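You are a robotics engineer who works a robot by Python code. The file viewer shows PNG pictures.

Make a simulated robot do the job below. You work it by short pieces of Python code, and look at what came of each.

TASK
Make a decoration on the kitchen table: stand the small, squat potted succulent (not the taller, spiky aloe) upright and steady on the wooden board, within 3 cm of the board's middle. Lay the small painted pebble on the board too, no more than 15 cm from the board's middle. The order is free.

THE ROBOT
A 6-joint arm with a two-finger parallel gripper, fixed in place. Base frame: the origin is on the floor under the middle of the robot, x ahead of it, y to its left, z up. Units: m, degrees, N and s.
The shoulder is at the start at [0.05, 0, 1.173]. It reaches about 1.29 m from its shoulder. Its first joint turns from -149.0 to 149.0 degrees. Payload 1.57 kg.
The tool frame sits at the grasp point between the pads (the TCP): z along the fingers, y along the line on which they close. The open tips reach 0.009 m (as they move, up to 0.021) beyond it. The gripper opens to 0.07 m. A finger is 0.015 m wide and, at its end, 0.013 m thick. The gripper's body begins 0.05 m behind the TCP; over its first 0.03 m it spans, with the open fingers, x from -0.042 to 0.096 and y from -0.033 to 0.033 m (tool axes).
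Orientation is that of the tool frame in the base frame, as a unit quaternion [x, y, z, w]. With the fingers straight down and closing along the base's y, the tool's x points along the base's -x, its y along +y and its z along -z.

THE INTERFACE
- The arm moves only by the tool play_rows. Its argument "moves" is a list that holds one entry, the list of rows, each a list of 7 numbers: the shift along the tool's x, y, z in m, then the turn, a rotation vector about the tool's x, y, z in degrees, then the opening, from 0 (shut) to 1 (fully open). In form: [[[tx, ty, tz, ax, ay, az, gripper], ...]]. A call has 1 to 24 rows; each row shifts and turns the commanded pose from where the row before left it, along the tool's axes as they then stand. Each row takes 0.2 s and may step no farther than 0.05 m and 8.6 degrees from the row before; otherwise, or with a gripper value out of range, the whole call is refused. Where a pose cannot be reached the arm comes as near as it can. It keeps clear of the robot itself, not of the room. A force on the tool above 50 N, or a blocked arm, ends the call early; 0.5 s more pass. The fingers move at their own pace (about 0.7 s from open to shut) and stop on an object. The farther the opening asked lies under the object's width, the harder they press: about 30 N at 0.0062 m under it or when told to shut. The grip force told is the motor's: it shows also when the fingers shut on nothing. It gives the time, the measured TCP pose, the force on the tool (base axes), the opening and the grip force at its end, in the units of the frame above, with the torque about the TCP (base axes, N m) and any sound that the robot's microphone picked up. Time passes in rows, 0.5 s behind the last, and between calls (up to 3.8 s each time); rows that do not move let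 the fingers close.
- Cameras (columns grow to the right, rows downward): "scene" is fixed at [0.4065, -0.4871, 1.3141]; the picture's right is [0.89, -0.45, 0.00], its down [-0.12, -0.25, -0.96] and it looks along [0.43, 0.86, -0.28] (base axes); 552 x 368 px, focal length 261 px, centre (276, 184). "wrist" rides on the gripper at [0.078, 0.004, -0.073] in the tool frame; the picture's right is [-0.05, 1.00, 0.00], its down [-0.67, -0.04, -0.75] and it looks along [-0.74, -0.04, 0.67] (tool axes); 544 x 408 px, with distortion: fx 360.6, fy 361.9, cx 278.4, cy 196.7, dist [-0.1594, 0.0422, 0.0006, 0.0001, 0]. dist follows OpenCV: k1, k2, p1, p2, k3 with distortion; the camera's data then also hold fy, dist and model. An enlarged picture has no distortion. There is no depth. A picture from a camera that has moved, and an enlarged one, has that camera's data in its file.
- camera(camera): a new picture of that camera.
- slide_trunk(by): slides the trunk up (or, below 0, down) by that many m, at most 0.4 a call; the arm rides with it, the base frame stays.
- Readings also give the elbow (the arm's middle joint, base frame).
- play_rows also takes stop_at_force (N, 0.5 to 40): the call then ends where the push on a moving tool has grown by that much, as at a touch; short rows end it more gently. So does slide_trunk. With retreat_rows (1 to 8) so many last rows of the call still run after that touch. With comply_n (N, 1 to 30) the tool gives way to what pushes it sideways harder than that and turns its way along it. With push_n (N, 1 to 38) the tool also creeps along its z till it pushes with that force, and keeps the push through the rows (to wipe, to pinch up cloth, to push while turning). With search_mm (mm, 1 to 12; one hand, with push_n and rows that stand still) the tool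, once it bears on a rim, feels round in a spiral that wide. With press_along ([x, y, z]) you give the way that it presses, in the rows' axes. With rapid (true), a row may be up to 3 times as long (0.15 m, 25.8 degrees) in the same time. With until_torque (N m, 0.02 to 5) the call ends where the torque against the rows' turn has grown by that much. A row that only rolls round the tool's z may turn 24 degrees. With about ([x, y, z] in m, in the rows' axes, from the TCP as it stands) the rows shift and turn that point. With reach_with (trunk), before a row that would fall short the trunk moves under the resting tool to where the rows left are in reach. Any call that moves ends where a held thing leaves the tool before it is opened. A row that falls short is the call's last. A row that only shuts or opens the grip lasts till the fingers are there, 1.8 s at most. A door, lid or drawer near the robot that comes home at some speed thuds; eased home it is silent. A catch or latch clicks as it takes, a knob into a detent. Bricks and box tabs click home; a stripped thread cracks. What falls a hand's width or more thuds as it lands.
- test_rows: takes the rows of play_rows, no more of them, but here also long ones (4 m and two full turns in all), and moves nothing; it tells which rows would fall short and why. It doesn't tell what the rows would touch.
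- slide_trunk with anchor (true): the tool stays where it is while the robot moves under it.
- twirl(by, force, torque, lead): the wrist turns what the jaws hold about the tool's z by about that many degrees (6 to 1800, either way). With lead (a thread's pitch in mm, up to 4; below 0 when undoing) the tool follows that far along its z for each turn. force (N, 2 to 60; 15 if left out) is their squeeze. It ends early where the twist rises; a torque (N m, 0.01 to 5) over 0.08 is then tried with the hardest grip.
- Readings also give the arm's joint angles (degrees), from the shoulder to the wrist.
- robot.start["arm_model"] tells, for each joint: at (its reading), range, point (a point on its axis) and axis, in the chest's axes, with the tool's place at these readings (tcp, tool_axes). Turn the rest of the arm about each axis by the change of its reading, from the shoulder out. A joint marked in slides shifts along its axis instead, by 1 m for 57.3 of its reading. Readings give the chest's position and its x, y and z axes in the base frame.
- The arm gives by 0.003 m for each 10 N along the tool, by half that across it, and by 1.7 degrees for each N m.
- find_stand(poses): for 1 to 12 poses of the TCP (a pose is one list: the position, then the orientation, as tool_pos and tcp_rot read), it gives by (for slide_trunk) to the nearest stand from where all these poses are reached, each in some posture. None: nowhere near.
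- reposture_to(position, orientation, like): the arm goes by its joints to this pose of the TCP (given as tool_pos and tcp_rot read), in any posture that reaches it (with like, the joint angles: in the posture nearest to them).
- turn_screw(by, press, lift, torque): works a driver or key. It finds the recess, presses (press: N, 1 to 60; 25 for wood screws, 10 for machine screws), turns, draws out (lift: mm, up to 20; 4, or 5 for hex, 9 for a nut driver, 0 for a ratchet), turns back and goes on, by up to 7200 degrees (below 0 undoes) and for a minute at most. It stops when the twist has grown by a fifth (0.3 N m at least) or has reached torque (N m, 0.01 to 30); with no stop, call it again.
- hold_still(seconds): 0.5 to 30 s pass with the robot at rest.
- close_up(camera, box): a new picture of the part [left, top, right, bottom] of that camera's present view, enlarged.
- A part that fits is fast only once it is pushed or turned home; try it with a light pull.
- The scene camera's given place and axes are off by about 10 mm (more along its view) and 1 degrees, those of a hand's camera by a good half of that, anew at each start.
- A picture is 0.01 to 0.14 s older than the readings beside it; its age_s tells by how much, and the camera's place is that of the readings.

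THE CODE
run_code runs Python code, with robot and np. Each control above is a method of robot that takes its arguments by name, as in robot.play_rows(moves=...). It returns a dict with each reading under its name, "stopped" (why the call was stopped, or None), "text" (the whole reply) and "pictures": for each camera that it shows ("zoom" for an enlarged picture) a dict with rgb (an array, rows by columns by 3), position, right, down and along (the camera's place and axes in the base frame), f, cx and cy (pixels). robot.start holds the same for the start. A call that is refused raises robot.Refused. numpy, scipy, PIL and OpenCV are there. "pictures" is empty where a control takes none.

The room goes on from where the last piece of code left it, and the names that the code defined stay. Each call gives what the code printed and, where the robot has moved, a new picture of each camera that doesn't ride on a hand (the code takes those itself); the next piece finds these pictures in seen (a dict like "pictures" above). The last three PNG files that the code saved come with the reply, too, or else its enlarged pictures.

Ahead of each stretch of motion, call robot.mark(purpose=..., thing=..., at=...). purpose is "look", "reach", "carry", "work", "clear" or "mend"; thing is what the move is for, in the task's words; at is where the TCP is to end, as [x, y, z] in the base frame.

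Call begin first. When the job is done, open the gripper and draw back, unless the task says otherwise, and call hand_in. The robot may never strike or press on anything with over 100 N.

Request:
begin()

```text
The code runs in /workdir/runs/start0.
time_s: 0.0
tool_pos: [0.1908, 0.6471, 0.9867]
tcp_rot: [0.0, 1.0, 0.001, 0.0]
contact_force: [-0.2, -0.8, 0.2]
moment: [-0.01, 0.01, 0.0]
grip_width: 0.0696
gripper_force: 0.1
joint angles: [-77.8, 0.0, 5.2, 5.2, 0.0, -89.9, 77.8]
elbow: [0.169, 0.5491, 1.1732]
trunk travel left (down, up): [-0.668, 0.302]
chest position: [-0.0001, 0.0008, 1.1727]
chest axes: [[1.0, 0.0, 0.0002], [0.0, 1.0, -0.0001], [-0.0002, 0.0001, 1.0]]
at 0 s; pictures: scene
```

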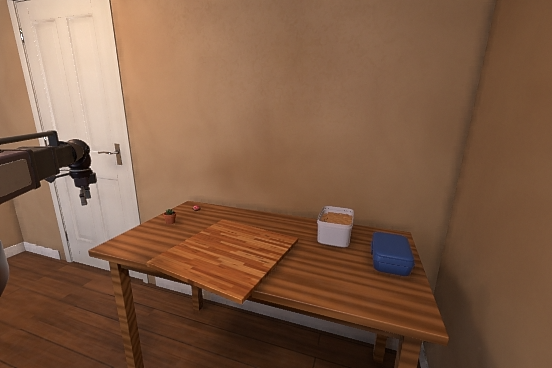

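```python
print(robot.start.keys())
print(robot.start['arm_model'])
for k,v in robot.start['pictures'].items():
    print(k,{a:b for a,b in v.items() if a!='rgb'})
r=robot.close_up(camera='scene',box=[140,185,232,246])
z1=r['pictures']['zoom']
print(r['text'])
r=robot.close_up(camera='scene',box=[80,170,320,330])
z2=r['pictures']['zoom']
r=robot.camera(camera='wrist')
w0=r['pictures']['wrist']
print({a:b for a,b in w0.items() if a!='rgb'})
from PIL import Image
Image.fromarray(z1['rgb']).save('a.png');Image.fromarray(z2['rgb']).save('b.png');Image.fromarray(w0['rgb']).save('c.png')
```

```text
dict_keys(['stopped', 'text', 'time_s', 'tool_pos', 'tcp_rot', 'contact_force', 'moment', 'grip_width', 'gripper_force', 'joint angles', 'elbow', 'trunk travel left (down, up)', 'chest position', 'chest axes', 'pictures', 'arm_model'])
{'at': [-77.81, 0.01, 5.23, 5.23, 0.0, -89.93, 77.81], 'range': [[-147.0, 147.0], [0.0, 0.0], [0.0, 18.0], [0.0, 18.0], [-164.0, 164.0], [-115.0, 115.0], [-172.0, 172.0]], 'point': [[0.0502, -0.0001, -0.1099], [0.0502, -0.0001, 0.0001], [0.1455, 0.441, 0.0002], [0.169, 0.5497, 0.0002], [0.169, 0.5497, 0.0002], [0.1901, 0.6475, 0.0002], [0.1901, 0.6475, -0.0648]], 'axis': [[-0.0002, 0.0001, -1.0], [0.0, 0.0, 0.0], [0.2112, 0.9775, 0.0], [0.2112, 0.9775, 0.0], [0.2112, 0.9775, 0.0], [0.9774, -0.2112, -0.0002], [0.0001, 0.0013, -1.0]], 'slides': [False, False, True, True, False, False, False], 'tcp': [0.1901, 0.6477, -0.1859], 'tool_axes': [[-1.0, 0.0, -0.0001], [0.0, 1.0, 0.0013], [0.0001, 0.0013, -1.0]]}
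scene {'position': array([ 0.4065, -0.4871,  1.3141]), 'right': array([ 0.8921, -0.4518,  0.    ]), 'down': array([-0.1248, -0.2465, -0.9611]), 'along': array([ 0.4342,  0.8574, -0.2763]), 'f': 260.7, 'cx': 276.0, 'cy': 184.0, 'age_s': 0.04}
wrist {'position': array([0.111 , 0.6531, 1.0596]), 'right': array([5.290e-02, 9.986e-01, 2.000e-04]), 'down': array([ 0.665 , -0.0354,  0.7461]), 'along': array([ 0.745 , -0.0394, -0.6659]), 'f': 360.6, 'cx': 278.4, 'cy': 196.7, 'fy': 361.9, 'dist': array([-1.594e-01,  4.220e-02,  6.000e-04,  1.000e-04,  0.000e+00]), 'model': 'radial', 'age_s': 0.054}
6.00 times; it has an f, cx and cy of its own
{'position': array([0.111 , 0.6531, 1.0596]), 'right': array([5.290e-02, 9.986e-01, 2.000e-04]), 'down': array([ 0.665 , -0.0354,  0.7461]), 'along': array([ 0.745 , -0.0394, -0.6659]), 'f': 360.6, 'cx': 278.4, 'cy': 196.7, 'fy': 361.9, 'dist': array([-1.594e-01,  4.220e-02,  6.000e-04,  1.000e-04,  0.000e+00]), 'model': 'radial', 'age_s': 0.054}
at 0 s; pictures: a.png, b.png, c.png
```

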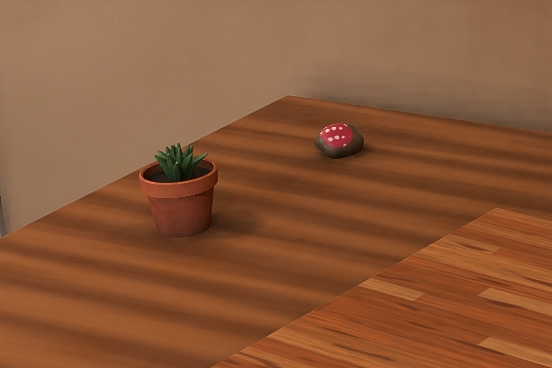

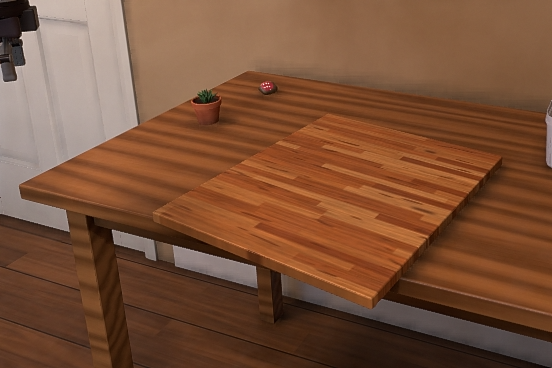

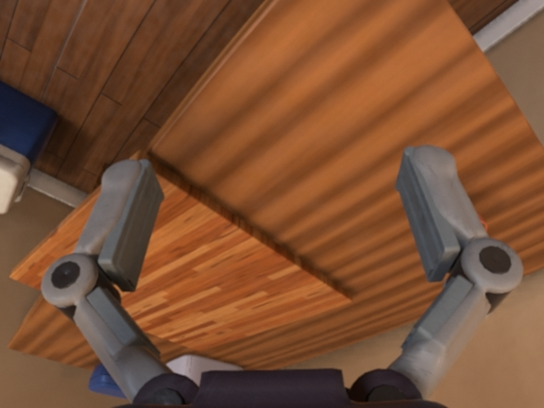

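```python
import cv2
from scipy.spatial.transform import Rotation as Rot
def ray(p,u,v):
    if 'dist' in p:
        K=np.array([[p['f'],0,p['cx']],[0,p.get('fy',p['f']),p['cy']],[0,0,1]])
        x,y=cv2.undistortPointsIter(np.array([[[u,v]]],float),K,np.array(p['dist']),None,None,(3,100,1e-9))[0,0]
    else:
        x=(u-p['cx'])/p['f'];y=(v-p['cy'])/p.get('fy',p['f'])
    d=x*np.array(p['right'])+y*np.array(p['down'])+np.array(p['along'])
    return np.array(p['position']),d/np.linalg.norm(d)
def onz(p,u,v,z):
    o,d=ray(p,u,v);return o+d*(z-o[2])/d[2]
def tri(*obs):
    A=np.zeros((3,3));b=np.zeros(3);rs=[]
    for p,u,v in obs:
        o,d=ray(p,u,v);M=np.eye(3)-np.outer(d,d);A+=M;b+=M@o;rs.append((o,M))
    X=np.linalg.solve(A,b)
    return X,[float(np.linalg.norm(M@(X-o))) for o,M in rs]
def proj(p,X):
    d=np.array(X)-p['position'];x=d@p['right'];y=d@p['down'];z=d@p['along'];x=x/z;y=y/z
    if 'dist' in p:
        k1,k2,p1,p2,k3=p['dist'];r2=x*x+y*y;s=1+k1*r2+k2*r2*r2+k3*r2**3
        x,y=x*s+2*p1*x*y+p2*(r2+2*x*x),y*s+p1*(r2+2*y*y)+2*p2*x*y
    return np.array([p['cx']+p['f']*x,p['cy']+p.get('fy',p['f'])*y]).T
def save(p,n,s=1):
    im=Image.fromarray(p['rgb'] if isinstance(p,dict) else p)
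    if s!=1: im=im.resize((int(im.width*s),int(im.height*s)),Image.BICUBIC)
    im.save(n)
def zoom(c,box):
    return robot.close_up(camera=c,box=box)['pictures']['zoom']
s0=robot.start['pictures']['scene']
z3=zoom('scene',[290,180,470,350])
save(z3,'a.png',2);save(z2,'b.png',2);save(w0,'c.png',2)
print({a:b for a,b in z2.items() if a!='rgb'})
```

```text
{'position': array([ 0.4065, -0.4871,  1.3141]), 'right': array([ 0.8921, -0.4518,  0.    ]), 'down': array([-0.1248, -0.2465, -0.9611]), 'along': array([ 0.4342,  0.8574, -0.2763]), 'f': 599.7, 'cx': 450.8, 'cy': 32.2, 'age_s': 0.04}
at 0 s; pictures: a.png, b.png, c.png
```

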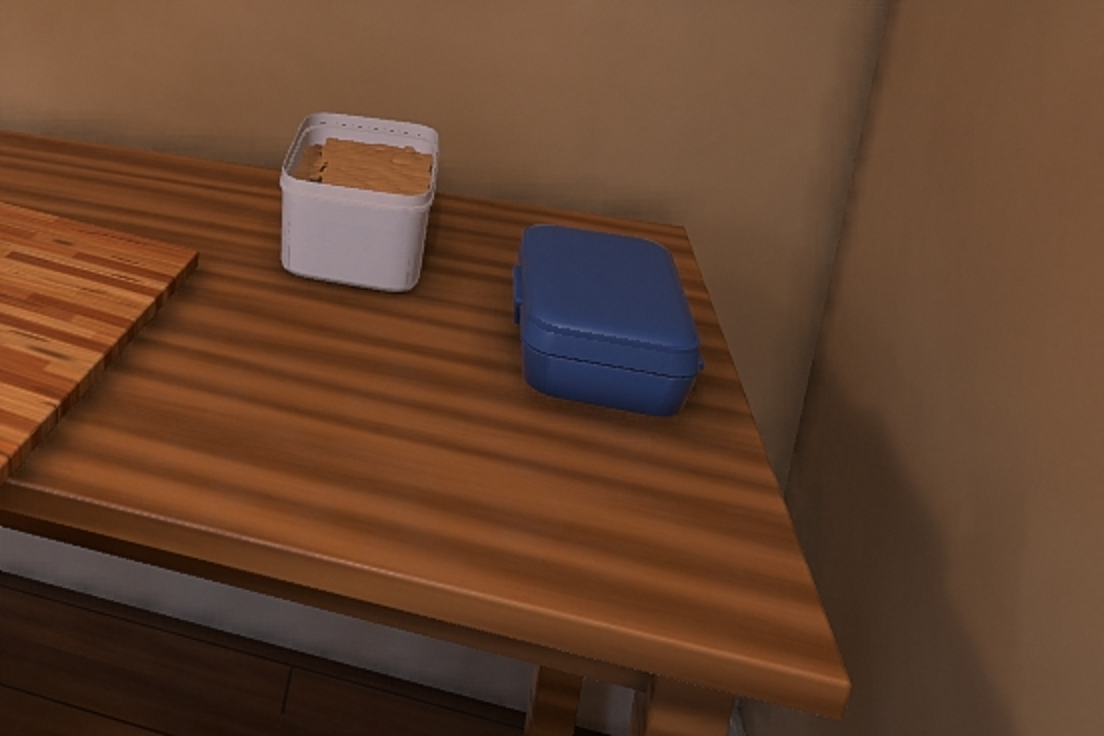

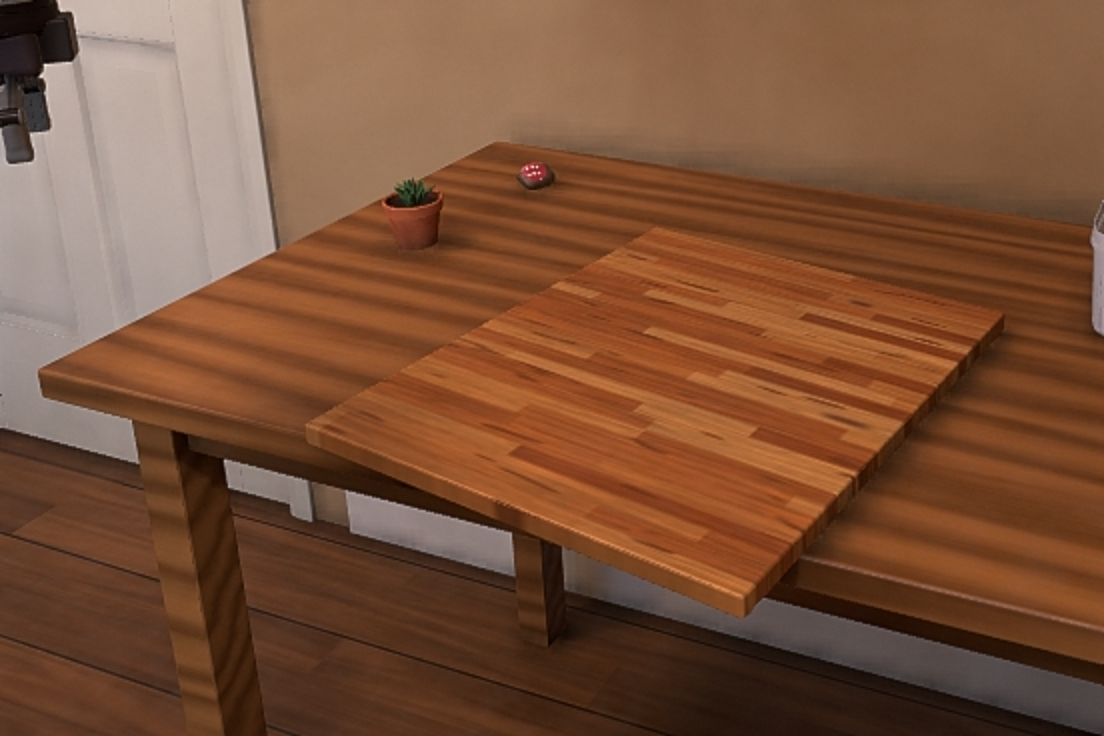

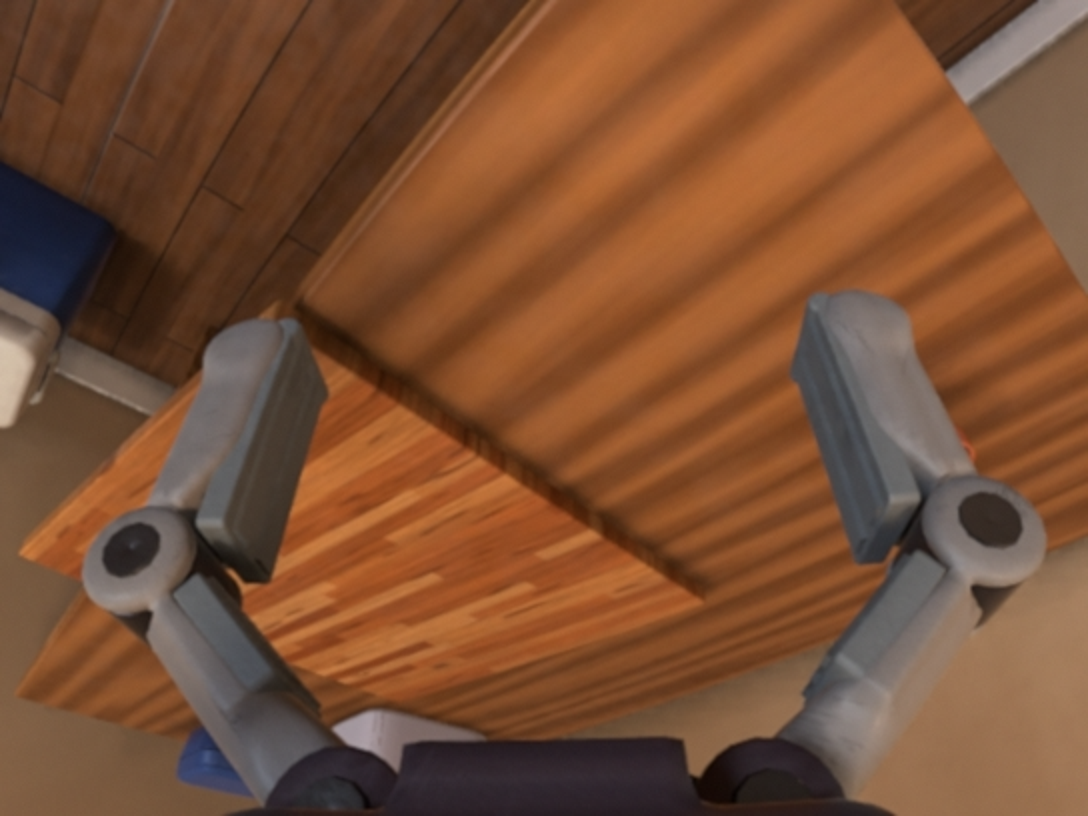

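```python
h=lambda u,v:((u+.5)/2-.5,(v+.5)/2-.5)
print('FL',tri((z2,*h(656,227)),(w0,*h(703,601))))
print('NL',tri((z2,*h(307,424)),(w0,*h(279,302))))
print('NR',tri((z2,*h(748,598)),(w0,*h(20,553))))
print('T',tri((z3,*h(848,683)),(w0,*h(17,694))))
for z in (0.74,0.76,0.78):
    C=[onz(z2,*h(*q),z) for q in [(656,227),(307,424),(748,598),(1003,314)]]
    print(z,np.round(C,3),np.mean(C,0),[np.linalg.norm(C[i]-C[i-1]) for i in range(4)])
    print('pot',onz(z1,184,226,z-.018),'peb',onz(z1,340,148,z-.018))
print(robot.start['text'])
```

```text
FL (array([0.72423901, 0.75314995, 0.76734237]), [0.0027140727883093246, 0.0027140727883097145])
NL (array([0.35961645, 0.48775148, 0.76635288]), [0.003142331849333363, 0.0031423318493333835])
NR (array([0.61490913, 0.14015674, 0.77105347]), [0.0048512788281339396, 0.004851278828133821])
T (array([ 1.06099983, -0.20089874,  0.74869966]), [0.0120634081739468, 0.012063408173947007])
0.74 [[0.738 0.809 0.74 ]
 [0.36  0.539 0.74 ]
 [0.622 0.171 0.74 ]
 [0.99  0.44  0.74 ]] [0.6772782  0.48935945 0.74      ] [np.float64(0.44684387586828234), np.float64(0.46434000000723535), np.float64(0.4518616212894308), np.float64(0.45545808784067915)]
pot [0.48489652 0.93366297 0.722     ] peb [0.64723595 1.06513597 0.722     ]
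0.76 [[0.726 0.764 0.76 ]
 [0.362 0.503 0.76 ]
 [0.615 0.148 0.76 ]
 [0.969 0.407 0.76 ]] [0.66784507 0.45534239 0.76      ] [np.float64(0.4312771148207897), np.float64(0.4481637240968631), np.float64(0.4361200563603441), np.float64(0.43959123231583414)]
pot [0.48224844 0.88567233 0.742     ] peb [0.63910435 1.01270442 0.742     ]
0.78 [[0.715 0.718 0.78 ]
 [0.363 0.467 0.78 ]
 [0.607 0.125 0.78 ]
 [0.949 0.375 0.78 ]] [0.65841193 0.42132534 0.78      ] [np.float64(0.4157103537732966), np.float64(0.4319874481864908), np.float64(0.42037849143125766), np.float64(0.423724376790989)]
pot [0.47960036 0.83768169 0.762     ] peb [0.63097275 0.96027288 0.762     ]
time_s: 0.0
tool_pos: [0.1908, 0.6471, 0.9867]
tcp_rot: [0.0, 1.0, 0.001, 0.0]
contact_force: [-0.2, -0.8, 0.2]
moment: [-0.01, 0.01, 0.0]
grip_width: 0.0696
gripper_force: 0.1
joint angles: [-77.8, 0.0, 5.2, 5.2, 0.0, -89.9, 77.8]
elbow: [0.169, 0.5491, 1.1732]
trunk travel left (down, up): [-0.668, 0.302]
chest position: [-0.0001, 0.0008, 1.1727]
chest axes: [[1.0, 0.0, 0.0002], [0.0, 1.0, -0.0001], [-0.0002, 0.0001, 1.0]]
at 0 s; pictures: none, as the robot has not moved
```

```python
zp=zoom('scene',[146,198,192,229]); zs=zoom('scene',[180,198,212,219])
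save(zp,'a.png',2); save(zs,'b.png',2)
print({a:b for a,b in zp.items() if a in('f','cx','cy')},zp['rgb'].shape)
state=dict(robot.start)
def pose(s): return np.array(s['tool_pos']),Rot.from_quat(s['tcp_rot'])
def rows_from(P0,R0,wps):
    rows=[]
    for P,R,g in wps:
        t=R0.inv().apply(np.array(P)-P0); a=(R0.inv()*R).as_rotvec(degrees=True)
        rows.append([*map(float,t),*map(float,a),float(g)]); P0,R0=np.array(P),R
    return rows
Rdown=Rot.from_quat([0,1,0,0])
def Ryaw(a): return Rot.from_euler('z',a,degrees=True)*Rdown
P0,R0=pose(state)
print(robot.test_rows(moves=[rows_from(P0,R0,[([0.46,0.85,0.92],Ryaw(0),1),([0.481,0.866,0.79],Ryaw(0),1),([0.481,0.866,0.86],Ryaw(0),1),([0.665,0.445,0.86],Ryaw(0),1),([0.665,0.445,0.81],Ryaw(0),1),([0.635,0.98,0.9],Ryaw(0),1),([0.635,0.98,0.775],Ryaw(0),1)])])['text'])
zg=zoom('scene',[50,150,130,215]); save(zg,'c.png',2); print(proj(zg,P0)*2)
```

```text
{'f': 3095.2, 'cx': 1546.2, 'cy': -166.2} (368, 552, 3)
would fall short: row 1, 2, 3, 4, 5, 6, 7 (row 1: the arm can't take that pose from this posture; short by 0.332 m and 0.0 degrees; no clear posture reaches the last pose from here; with reach_with the robot looks for a place from which the rows are in reach)
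[510.99418338 573.86260752]
at 0 s; pictures: scene, a.png, b.png, c.png
```

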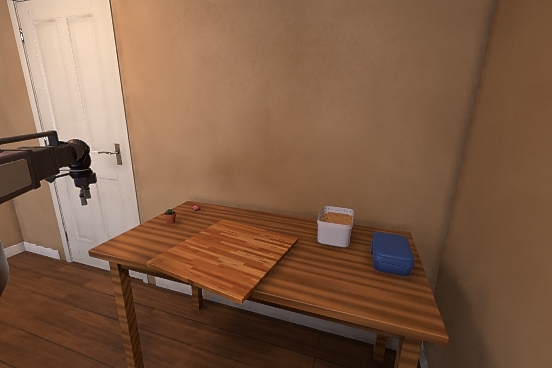

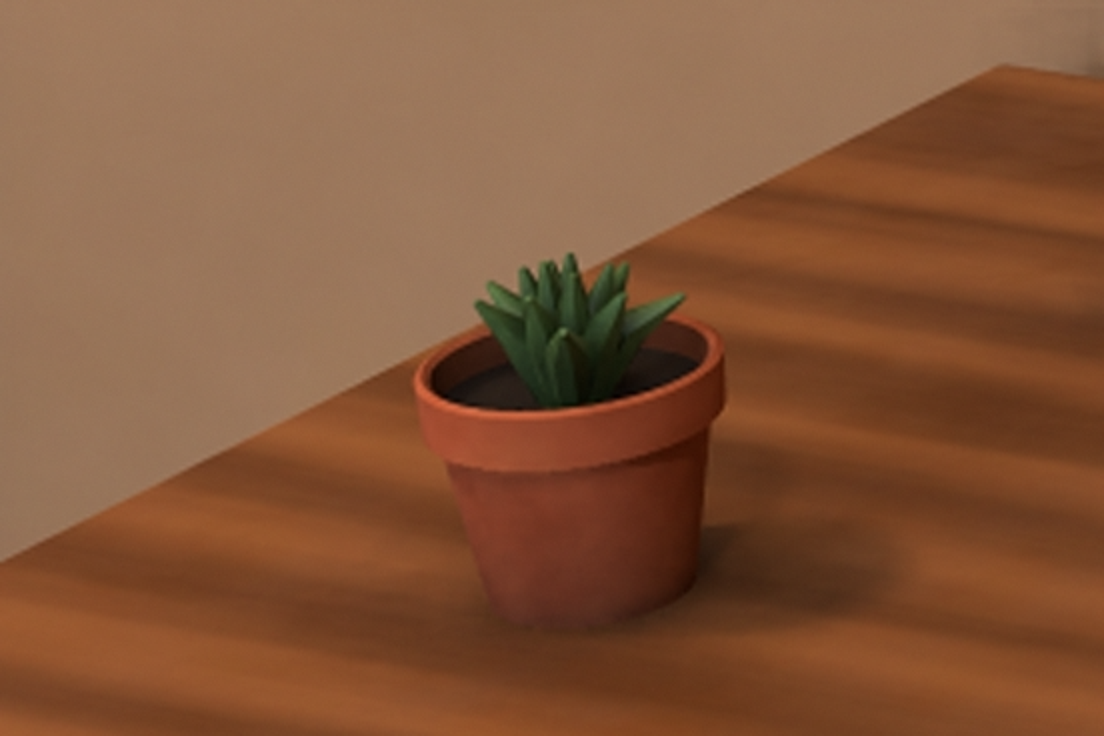

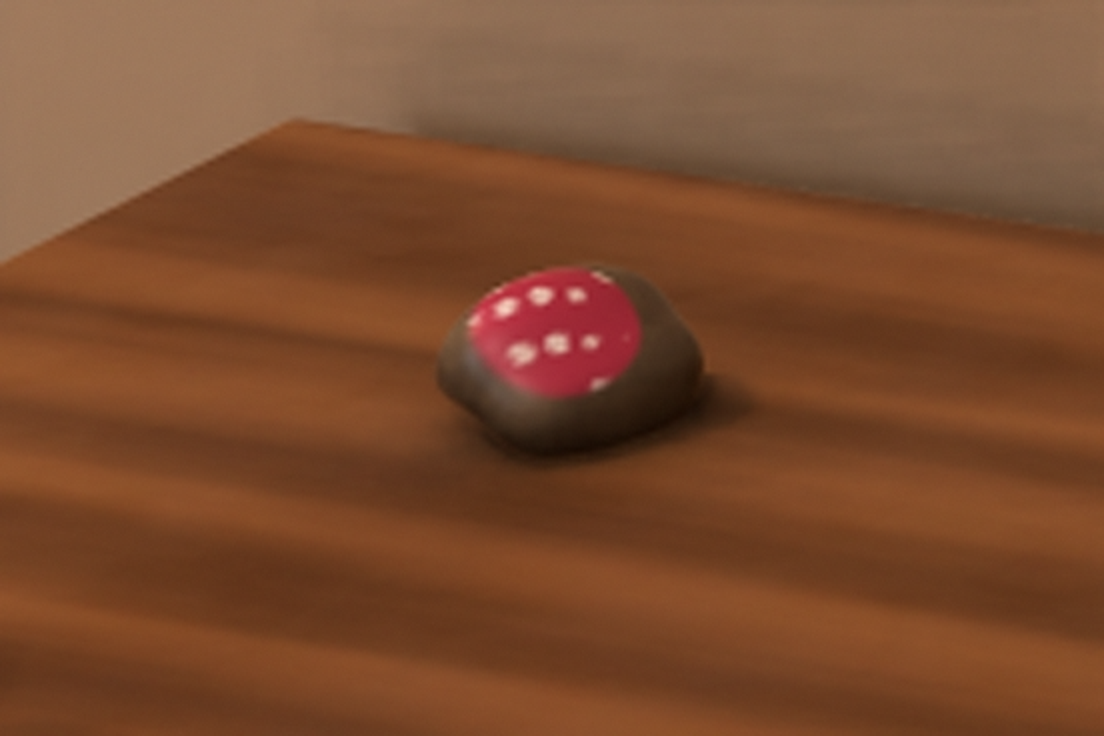

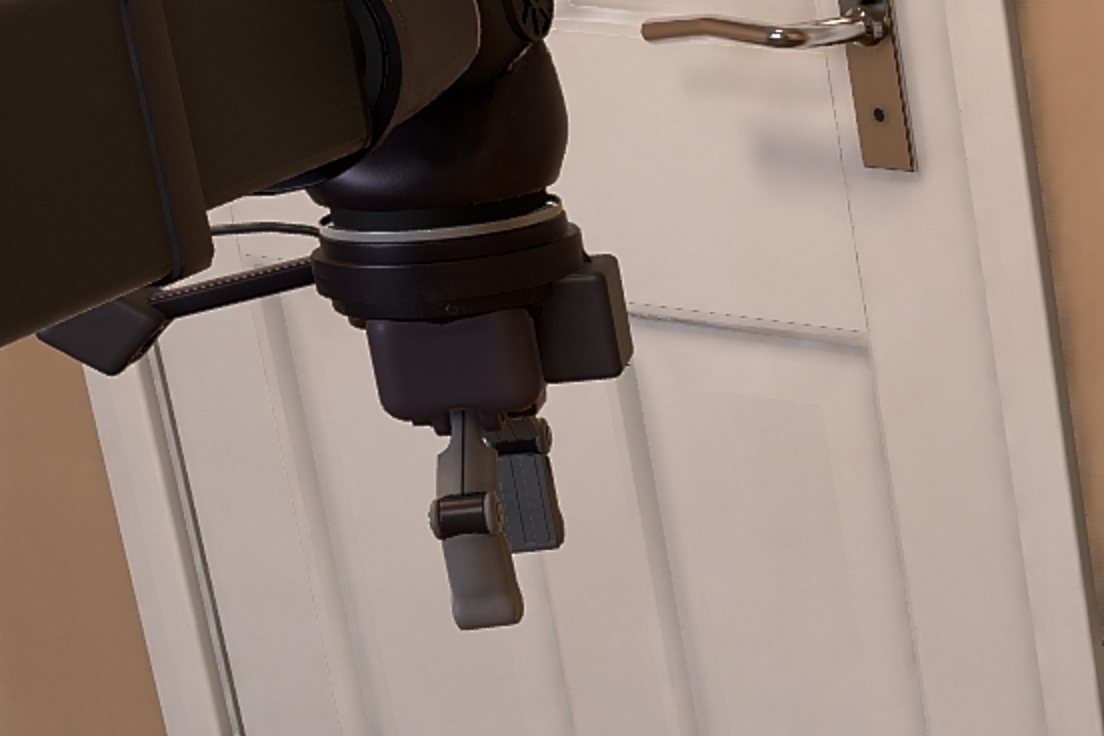

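```python
def T(wps): 
    return robot.test_rows(moves=[rows_from(*pose(state),wps)])['text']
print(1,T([([0.46,0.85,0.9867],R0,1)]))
for dz in (-0.01,-0.03,-0.05,-0.08,-0.12,-0.2,0.03,0.1):
    print(dz,T([(P0+[0,0,dz],R0,1)]))
for P in ([0.46,0.85,0.92],[0.481,0.866,0.79],[0.665,0.445,0.81],[0.635,0.98,0.775]):
    print(P,robot.find_stand(poses=[P+[0,1,0,0]])['text'])
```

```text
1 every row is in reach
-0.01 would fall short: row 1 (row 1: the arm can't take that pose from this posture; short by 0.01 m and 0.0 degrees; no clear posture reaches the last pose from here; with reach_with the robot looks for a place from which the rows are in reach)
-0.03 would fall short: row 1 (row 1: the arm can't take that pose from this posture; short by 0.03 m and 0.0 degrees; no clear posture reaches the last pose from here; with reach_with the robot looks for a place from which the rows are in reach)
-0.05 would fall short: row 1 (row 1: the arm can't take that pose from this posture; short by 0.05 m and 0.0 degrees; the last pose is in reach with the trunk moved by -0.05 m; with reach_with the robot looks for a place from which the rows are in reach)
-0.08 would fall short: row 1 (row 1: the arm can't take that pose from this posture; short by 0.08 m and 0.0 degrees; no clear posture reaches the last pose from here; with reach_with the robot looks for a place from which the rows are in reach)
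-0.12 would fall short: row 1 (row 1: the arm can't take that pose from this posture; short by 0.12 m and 0.0 degrees; no clear posture reaches the last pose from here; with reach_with the robot looks for a place from which the rows are in reach)
-0.2 would fall short: row 1 (row 1: the arm can't take that pose from this posture; short by 0.2 m and 0.0 degrees; the last pose is in reach with the trunk moved by -0.2 m; with reach_with the robot looks for a place from which the rows are in reach)
0.03 would fall short: row 1 (row 1: the arm can't take that pose from this posture; short by 0.03 m and 0.0 degrees; no clear posture reaches the last pose from here; with reach_with the robot looks for a place from which the rows are in reach)
0.1 would fall short: row 1 (row 1: the arm can't take that pose from this posture; short by 0.1 m and 0.0 degrees; the last pose is in reach with the trunk moved by 0.1 m; with reach_with the robot looks for a place from which the rows are in reach)
[0.46, 0.85, 0.92] by: None
[0.481, 0.866, 0.79] by: None
[0.665, 0.445, 0.81] by: None
[0.635, 0.98, 0.775] by: None
at 0 s; pictures: scene
```

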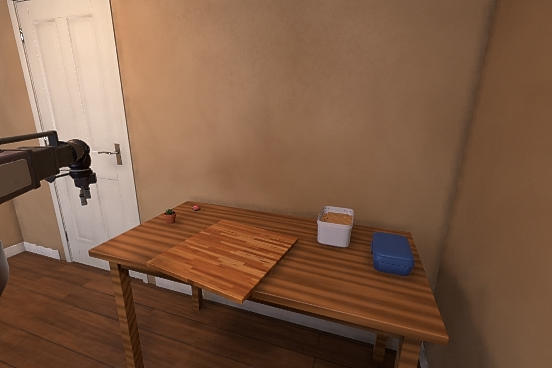

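```python
from scipy.optimize import least_squares
def circ(c,r,n=360):
    t=np.linspace(0,2*np.pi,n);return np.c_[c[0]+r*np.cos(t),c[1]+r*np.sin(t),np.full(n,c[2])]
def dcirc(p,pts,c,r):
    Q=proj(p,circ(c,r,1500));return [np.min(np.linalg.norm(Q-np.array(q),axis=1)) for q in pts]
rim=[h(*q) for q in [(414,383),(425,358),(450,338),(478,327),(680,315),(708,326),(723,348),(712,372),(660,398),(600,412),(530,420),(470,418),(432,405)]]
base=[h(*q) for q in [(495,612),(515,624),(560,630),(610,624),(660,608),(690,588),(696,574)]]
def res(x): return dcirc(zp,rim,[x[0],x[1],x[2]],x[3])+dcirc(zp,base,[x[0],x[1],0.75],x[4])
f=least_squares(res,[0.481,0.866,0.797,0.031,0.021],x_scale=0.01,diff_step=1e-4);print(f.x,np.round(f.fun,1))
print(onz(zs,*h(572,365),0.762))
def ease(n):
    # trapezoid-like speed profile
    v=np.minimum(1,np.minimum(np.arange(n)+0.7,np.arange(n)[::-1]+0.5)/3.0)
    return np.cumsum(v)/v.sum()
L=0.1861
def level_rows(s,xy,R1,g0,g1=None,n=None,vmax=0.045,amax=7.5):
    P0,R0=pose(s); g1=g0 if g1 is None else g1
    W0=P0-L*R0.apply([0,0,1]); W1=np.array([xy[0],xy[1],0])-L*R1.apply([0,0,1]); W1[2]=W0[2]
    rv=(R0.inv()*R1).as_rotvec()
    for k in ([n] if n else range(1,25)):
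        w=[]
        for e in ease(k):
            R=R0*Rot.from_rotvec(rv*e); w.append((W0+(W1-W0)*e+L*R.apply([0,0,1]),R,g0+(g1-g0)*e))
        rows=rows_from(P0,R0,w);A=np.array(rows)
        if np.linalg.norm(A[:,:3],axis=1).max()<=vmax and np.linalg.norm(A[:,3:6],axis=1).max()<=amax: break
    return rows
rows=level_rows(state,f.x[:2],Ryaw(0),1)
print(np.round(rows,4));print(robot.test_rows(moves=[rows])['text'])
```

```text
[0.48152214 0.86232113 0.8028855  0.03148297 0.02054672] [2.1 0.8 2.8 2.6 1.1 1.6 0.4 2.5 1.8 0.5 0.1 0.1 1.6 0.6 0.2 0.4 0.1 0.4
 0.4 0.3]
[0.6339921  0.97816907 0.762     ]
[[-0.0083  0.0061  0.      0.0033  0.      0.      1.    ]
 [-0.0201  0.0149  0.      0.0079  0.      0.      1.    ]
 [-0.0319  0.0236  0.      0.0126  0.      0.      1.    ]
 [-0.0355  0.0262  0.      0.014   0.      0.      1.    ]
 [-0.0355  0.0262  0.      0.014   0.      0.      1.    ]
 [-0.0355  0.0262  0.      0.014   0.      0.      1.    ]
 [-0.0355  0.0262  0.      0.014   0.      0.      1.    ]
 [-0.0355  0.0262  0.      0.014   0.      0.      1.    ]
 [-0.0295  0.0219  0.      0.0116  0.      0.      1.    ]
 [-0.0177  0.0131  0.      0.007   0.      0.      1.    ]
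 [-0.0059  0.0044  0.      0.0023  0.      0.      1.    ]]
every row is in reach
at 0 s; pictures: scene
```

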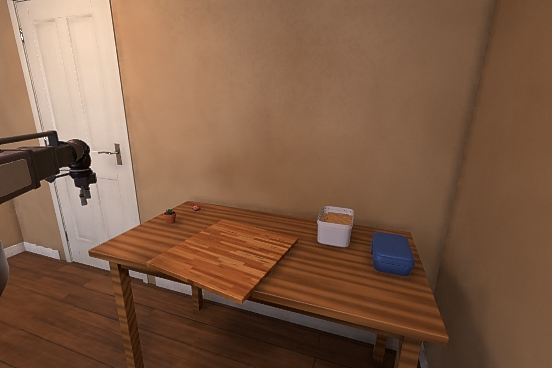

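```python
robot.mark(purpose='reach',thing='small potted succulent',at=[0.4815,0.8623,0.795])
state=robot.play_rows(moves=[rows]);print(state['text'])
w1=robot.camera(camera='wrist')['pictures']['wrist']
sg1=zoom('scene',[120,150,240,230]); st1=state
state=robot.slide_trunk(by=-0.115);print(state['text'])
w2=robot.camera(camera='wrist')['pictures']['wrist']
sg2=zoom('scene',[126,170,216,230]); st2=state
save(w1,'a.png',2);save(w2,'b.png',2);save(sg2,'c.png',2)
```

```text
time_s: 2.5
tool_pos: [0.4807, 0.863, 0.9862]
tcp_rot: [0.0, 1.0, 0.0, 0.0]
contact_force: [0.1, 0.0, 0.9]
moment: [0.01, 0.01, 0.01]
grip_width: 0.0696
gripper_force: 0.0
joint angles: [-63.5, 0.0, 13.9, 13.9, 0.0, -90.0, 63.5]
elbow: [0.4372, 0.7751, 1.1725]
joints allow a turn about the tool's z of: [100.0, -230.0]
trunk travel left (down, up): [-0.668, 0.302]
chest position: [0.0001, 0.0009, 1.1727]
chest axes: [[1.0, 0.0, 0.0], [0.0, 1.0, -0.0002], [0.0, 0.0002, 1.0]]
time_s: 4.2
tool_pos: [0.4811, 0.8645, 0.8706]
tcp_rot: [0.0, 1.0, 0.0, 0.0]
contact_force: [-0.6, -0.7, -1.1]
moment: [0.01, 0.03, -0.04]
grip_width: 0.0696
gripper_force: 0.0
joint angles: [-63.5, 0.0, 13.9, 13.9, 0.0, -89.9, 63.5]
elbow: [0.4374, 0.7763, 1.0593]
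trunk travel left (down, up): [-0.553, 0.417]
chest position: [-0.0006, 0.0009, 1.057]
chest axes: [[1.0, 0.0, 0.0], [0.0, 1.0, -0.0004], [0.0, 0.0004, 1.0]]
at 4 s; pictures: scene, a.png, b.png, c.png
```

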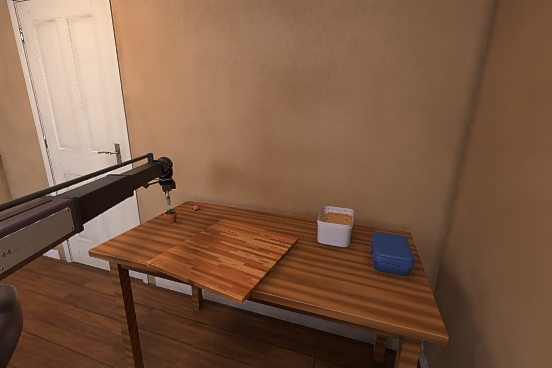

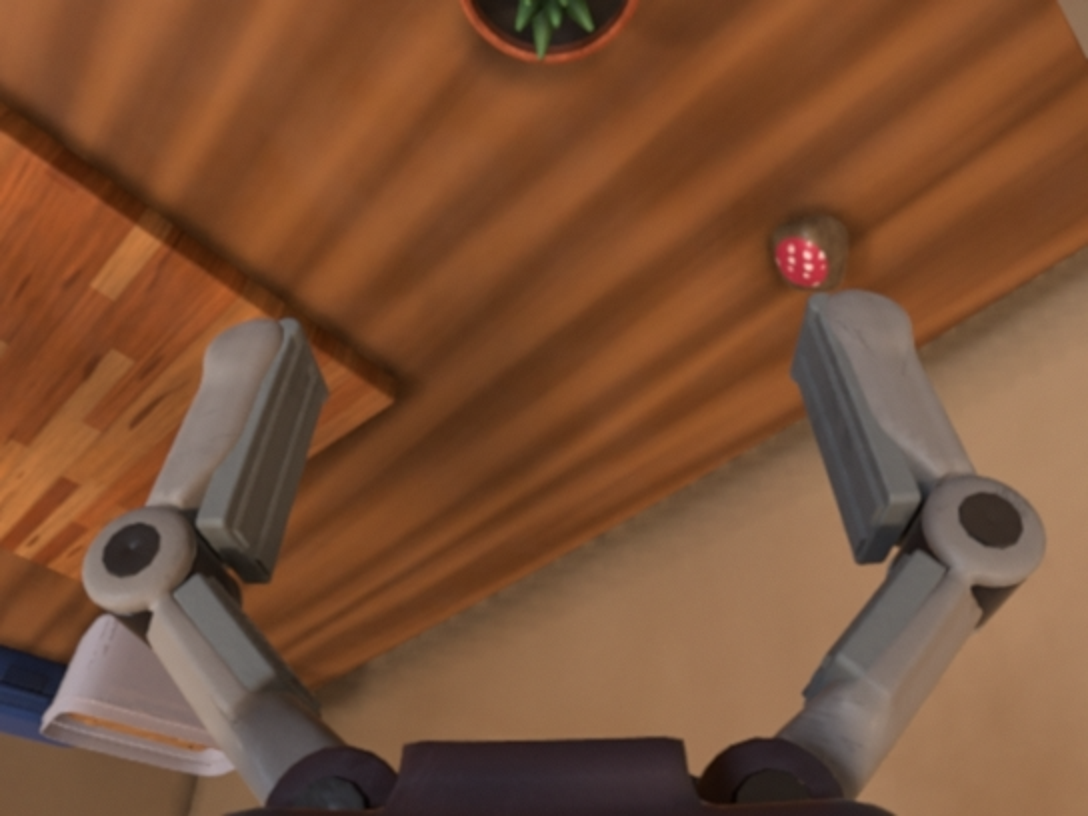

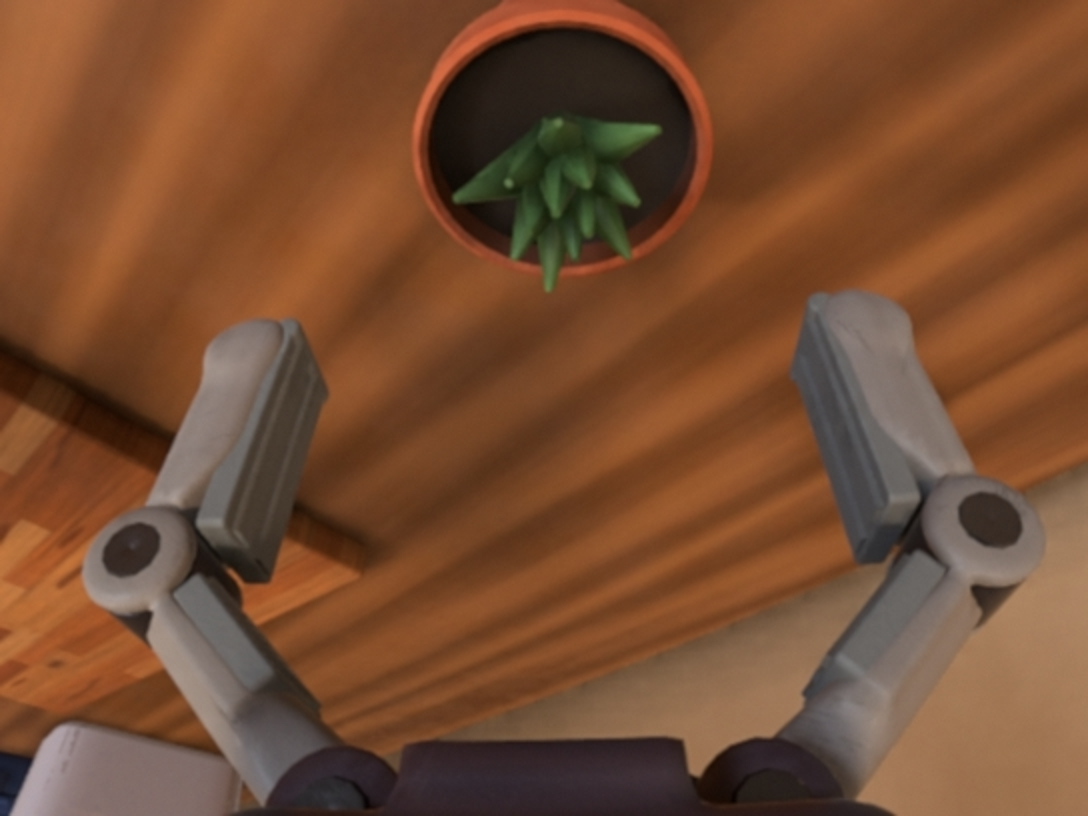

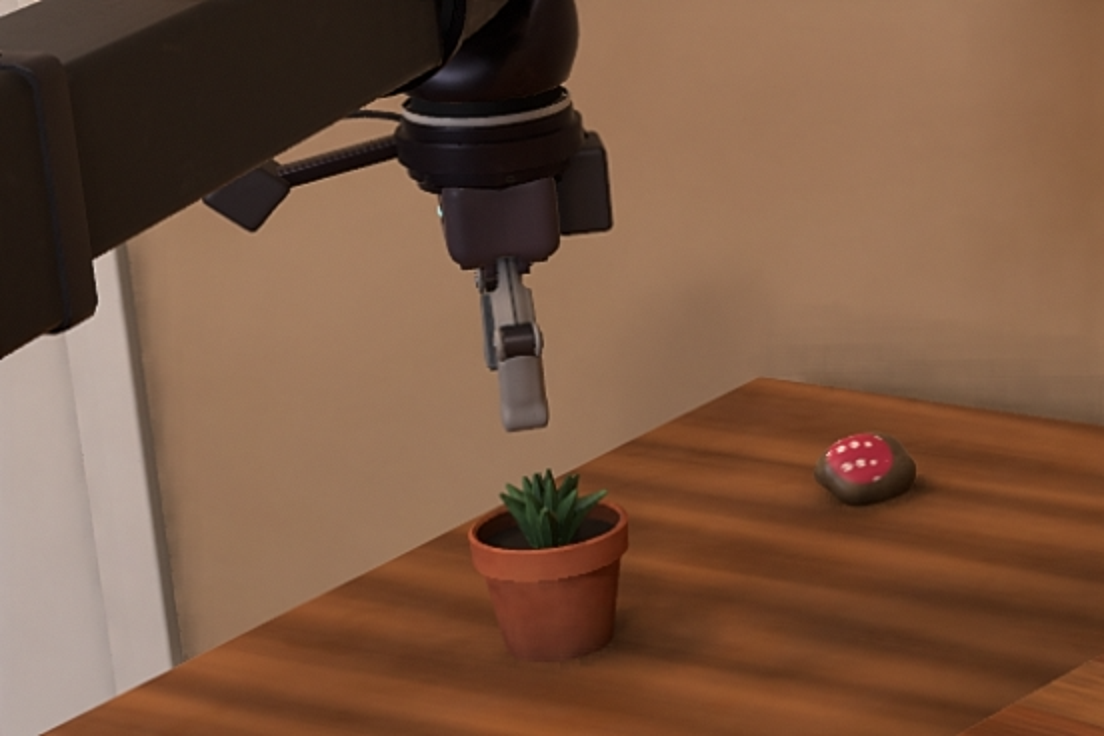

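```python
wz=zoom('wrist',[181,0,381,150]); wl=zoom('wrist',[20,150,220,300]); wr=zoom('wrist',[340,140,540,290])
save(wz,'a.png',2);save(wl,'b.png',2);save(wr,'c.png',2)
print(wz['rgb'].shape,{a:b for a,b in wz.items() if a!='rgb'})
print({a:b for a,b in w2.items() if a!='rgb'})
```

```text
(410, 544, 3) {'position': array([0.4007, 0.8678, 0.9456]), 'right': array([0.0526, 0.9986, 0.0015]), 'down': array([ 0.666 , -0.0362,  0.7451]), 'along': array([ 0.7442, -0.0381, -0.667 ]), 'f': 911.0, 'cx': 264.8, 'cy': 527.4, 'age_s': 0.024}
{'position': array([0.4027, 0.8675, 0.9449]), 'right': array([0.0543, 0.9985, 0.0014]), 'down': array([ 0.6654, -0.0372,  0.7455]), 'along': array([ 0.7445, -0.0395, -0.6664]), 'f': 360.6, 'cx': 278.4, 'cy': 196.7, 'fy': 361.9, 'dist': array([-1.594e-01,  4.220e-02,  6.000e-04,  1.000e-04,  0.000e+00]), 'model': 'radial', 'age_s': 0.047}
at 4 s; pictures: a.png, b.png, c.png
```

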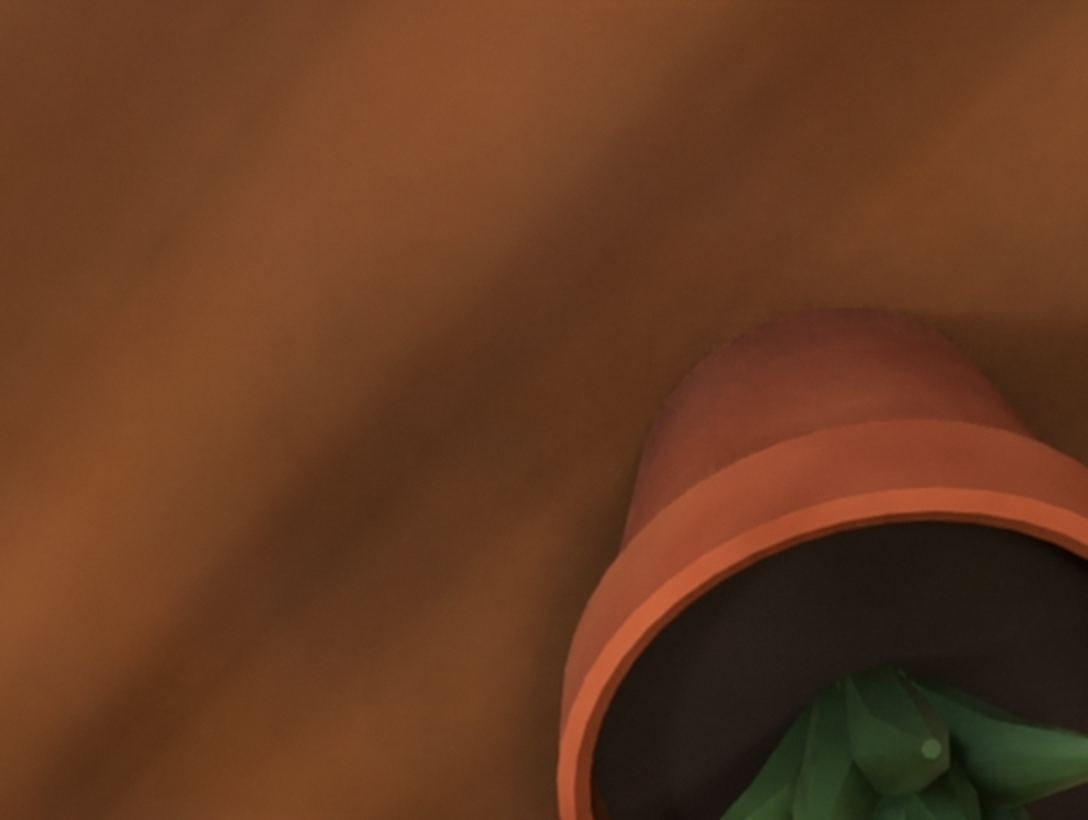

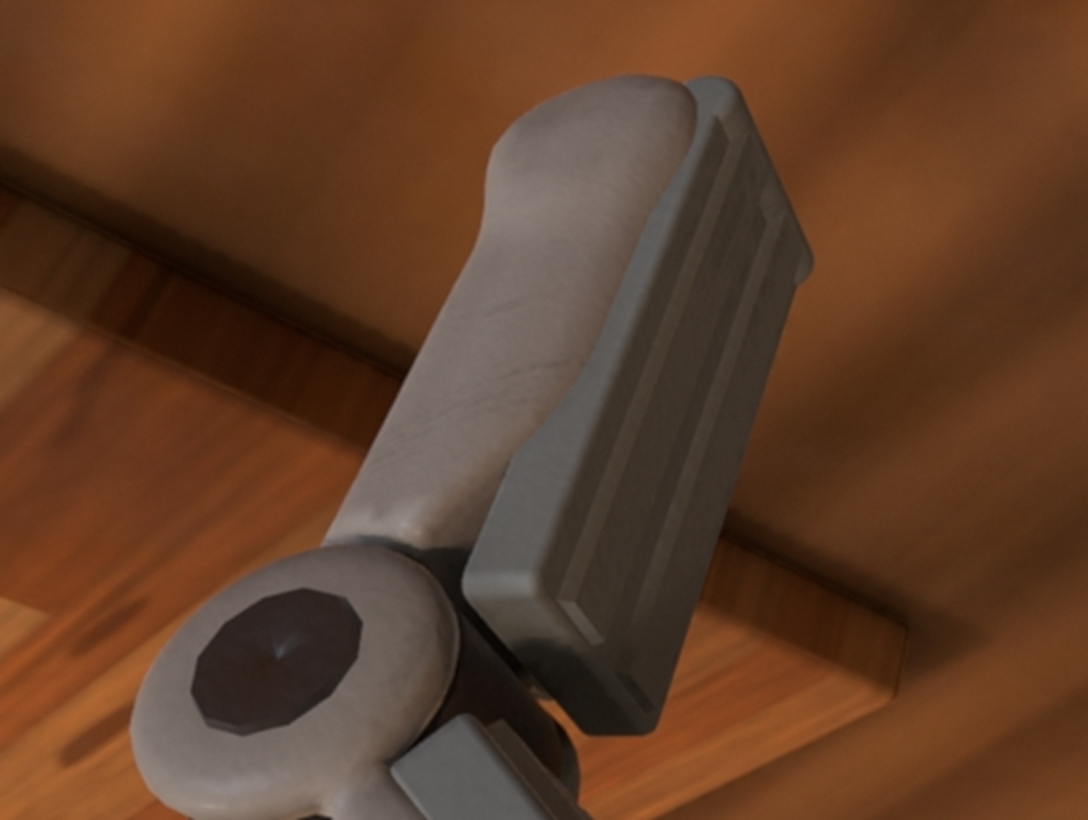

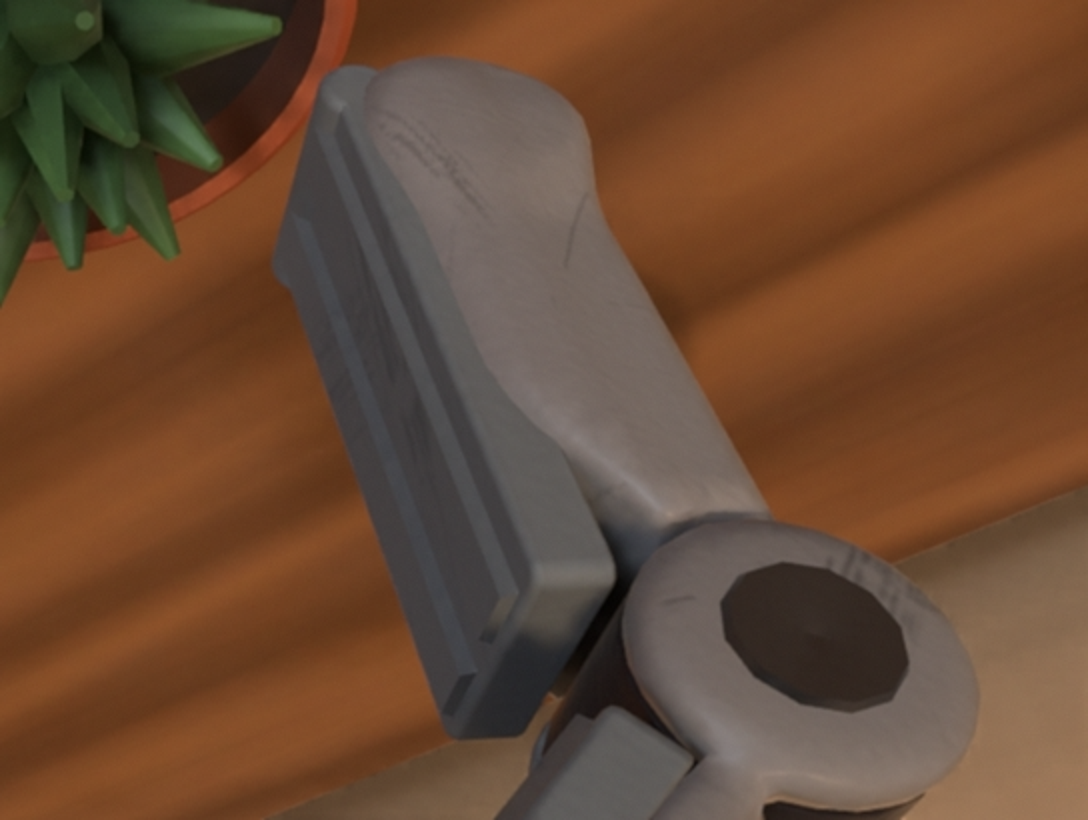

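```python
r=robot.camera(camera='wrist');print(r['text'],r.keys());w3=r['pictures']['wrist']
sg3=zoom('scene',[126,170,216,230])
save(w3,'a.png',2);save(sg3,'b.png',2);save(robot.camera(camera='scene')['pictures']['scene'],'c.png',2)
print({a:b for a,b in w3.items() if a!='rgb'})
```

```text
taken dict_keys(['stopped', 'text', 'taken', 'pictures'])
{'position': array([0.4007, 0.8678, 0.9456]), 'right': array([0.0526, 0.9986, 0.0015]), 'down': array([ 0.666 , -0.0362,  0.7451]), 'along': array([ 0.7442, -0.0381, -0.667 ]), 'f': 360.6, 'cx': 278.4, 'cy': 196.7, 'fy': 361.9, 'dist': array([-1.594e-01,  4.220e-02,  6.000e-04,  1.000e-04,  0.000e+00]), 'model': 'radial', 'age_s': 0.024}
at 4 s; pictures: a.png, b.png, c.png
```

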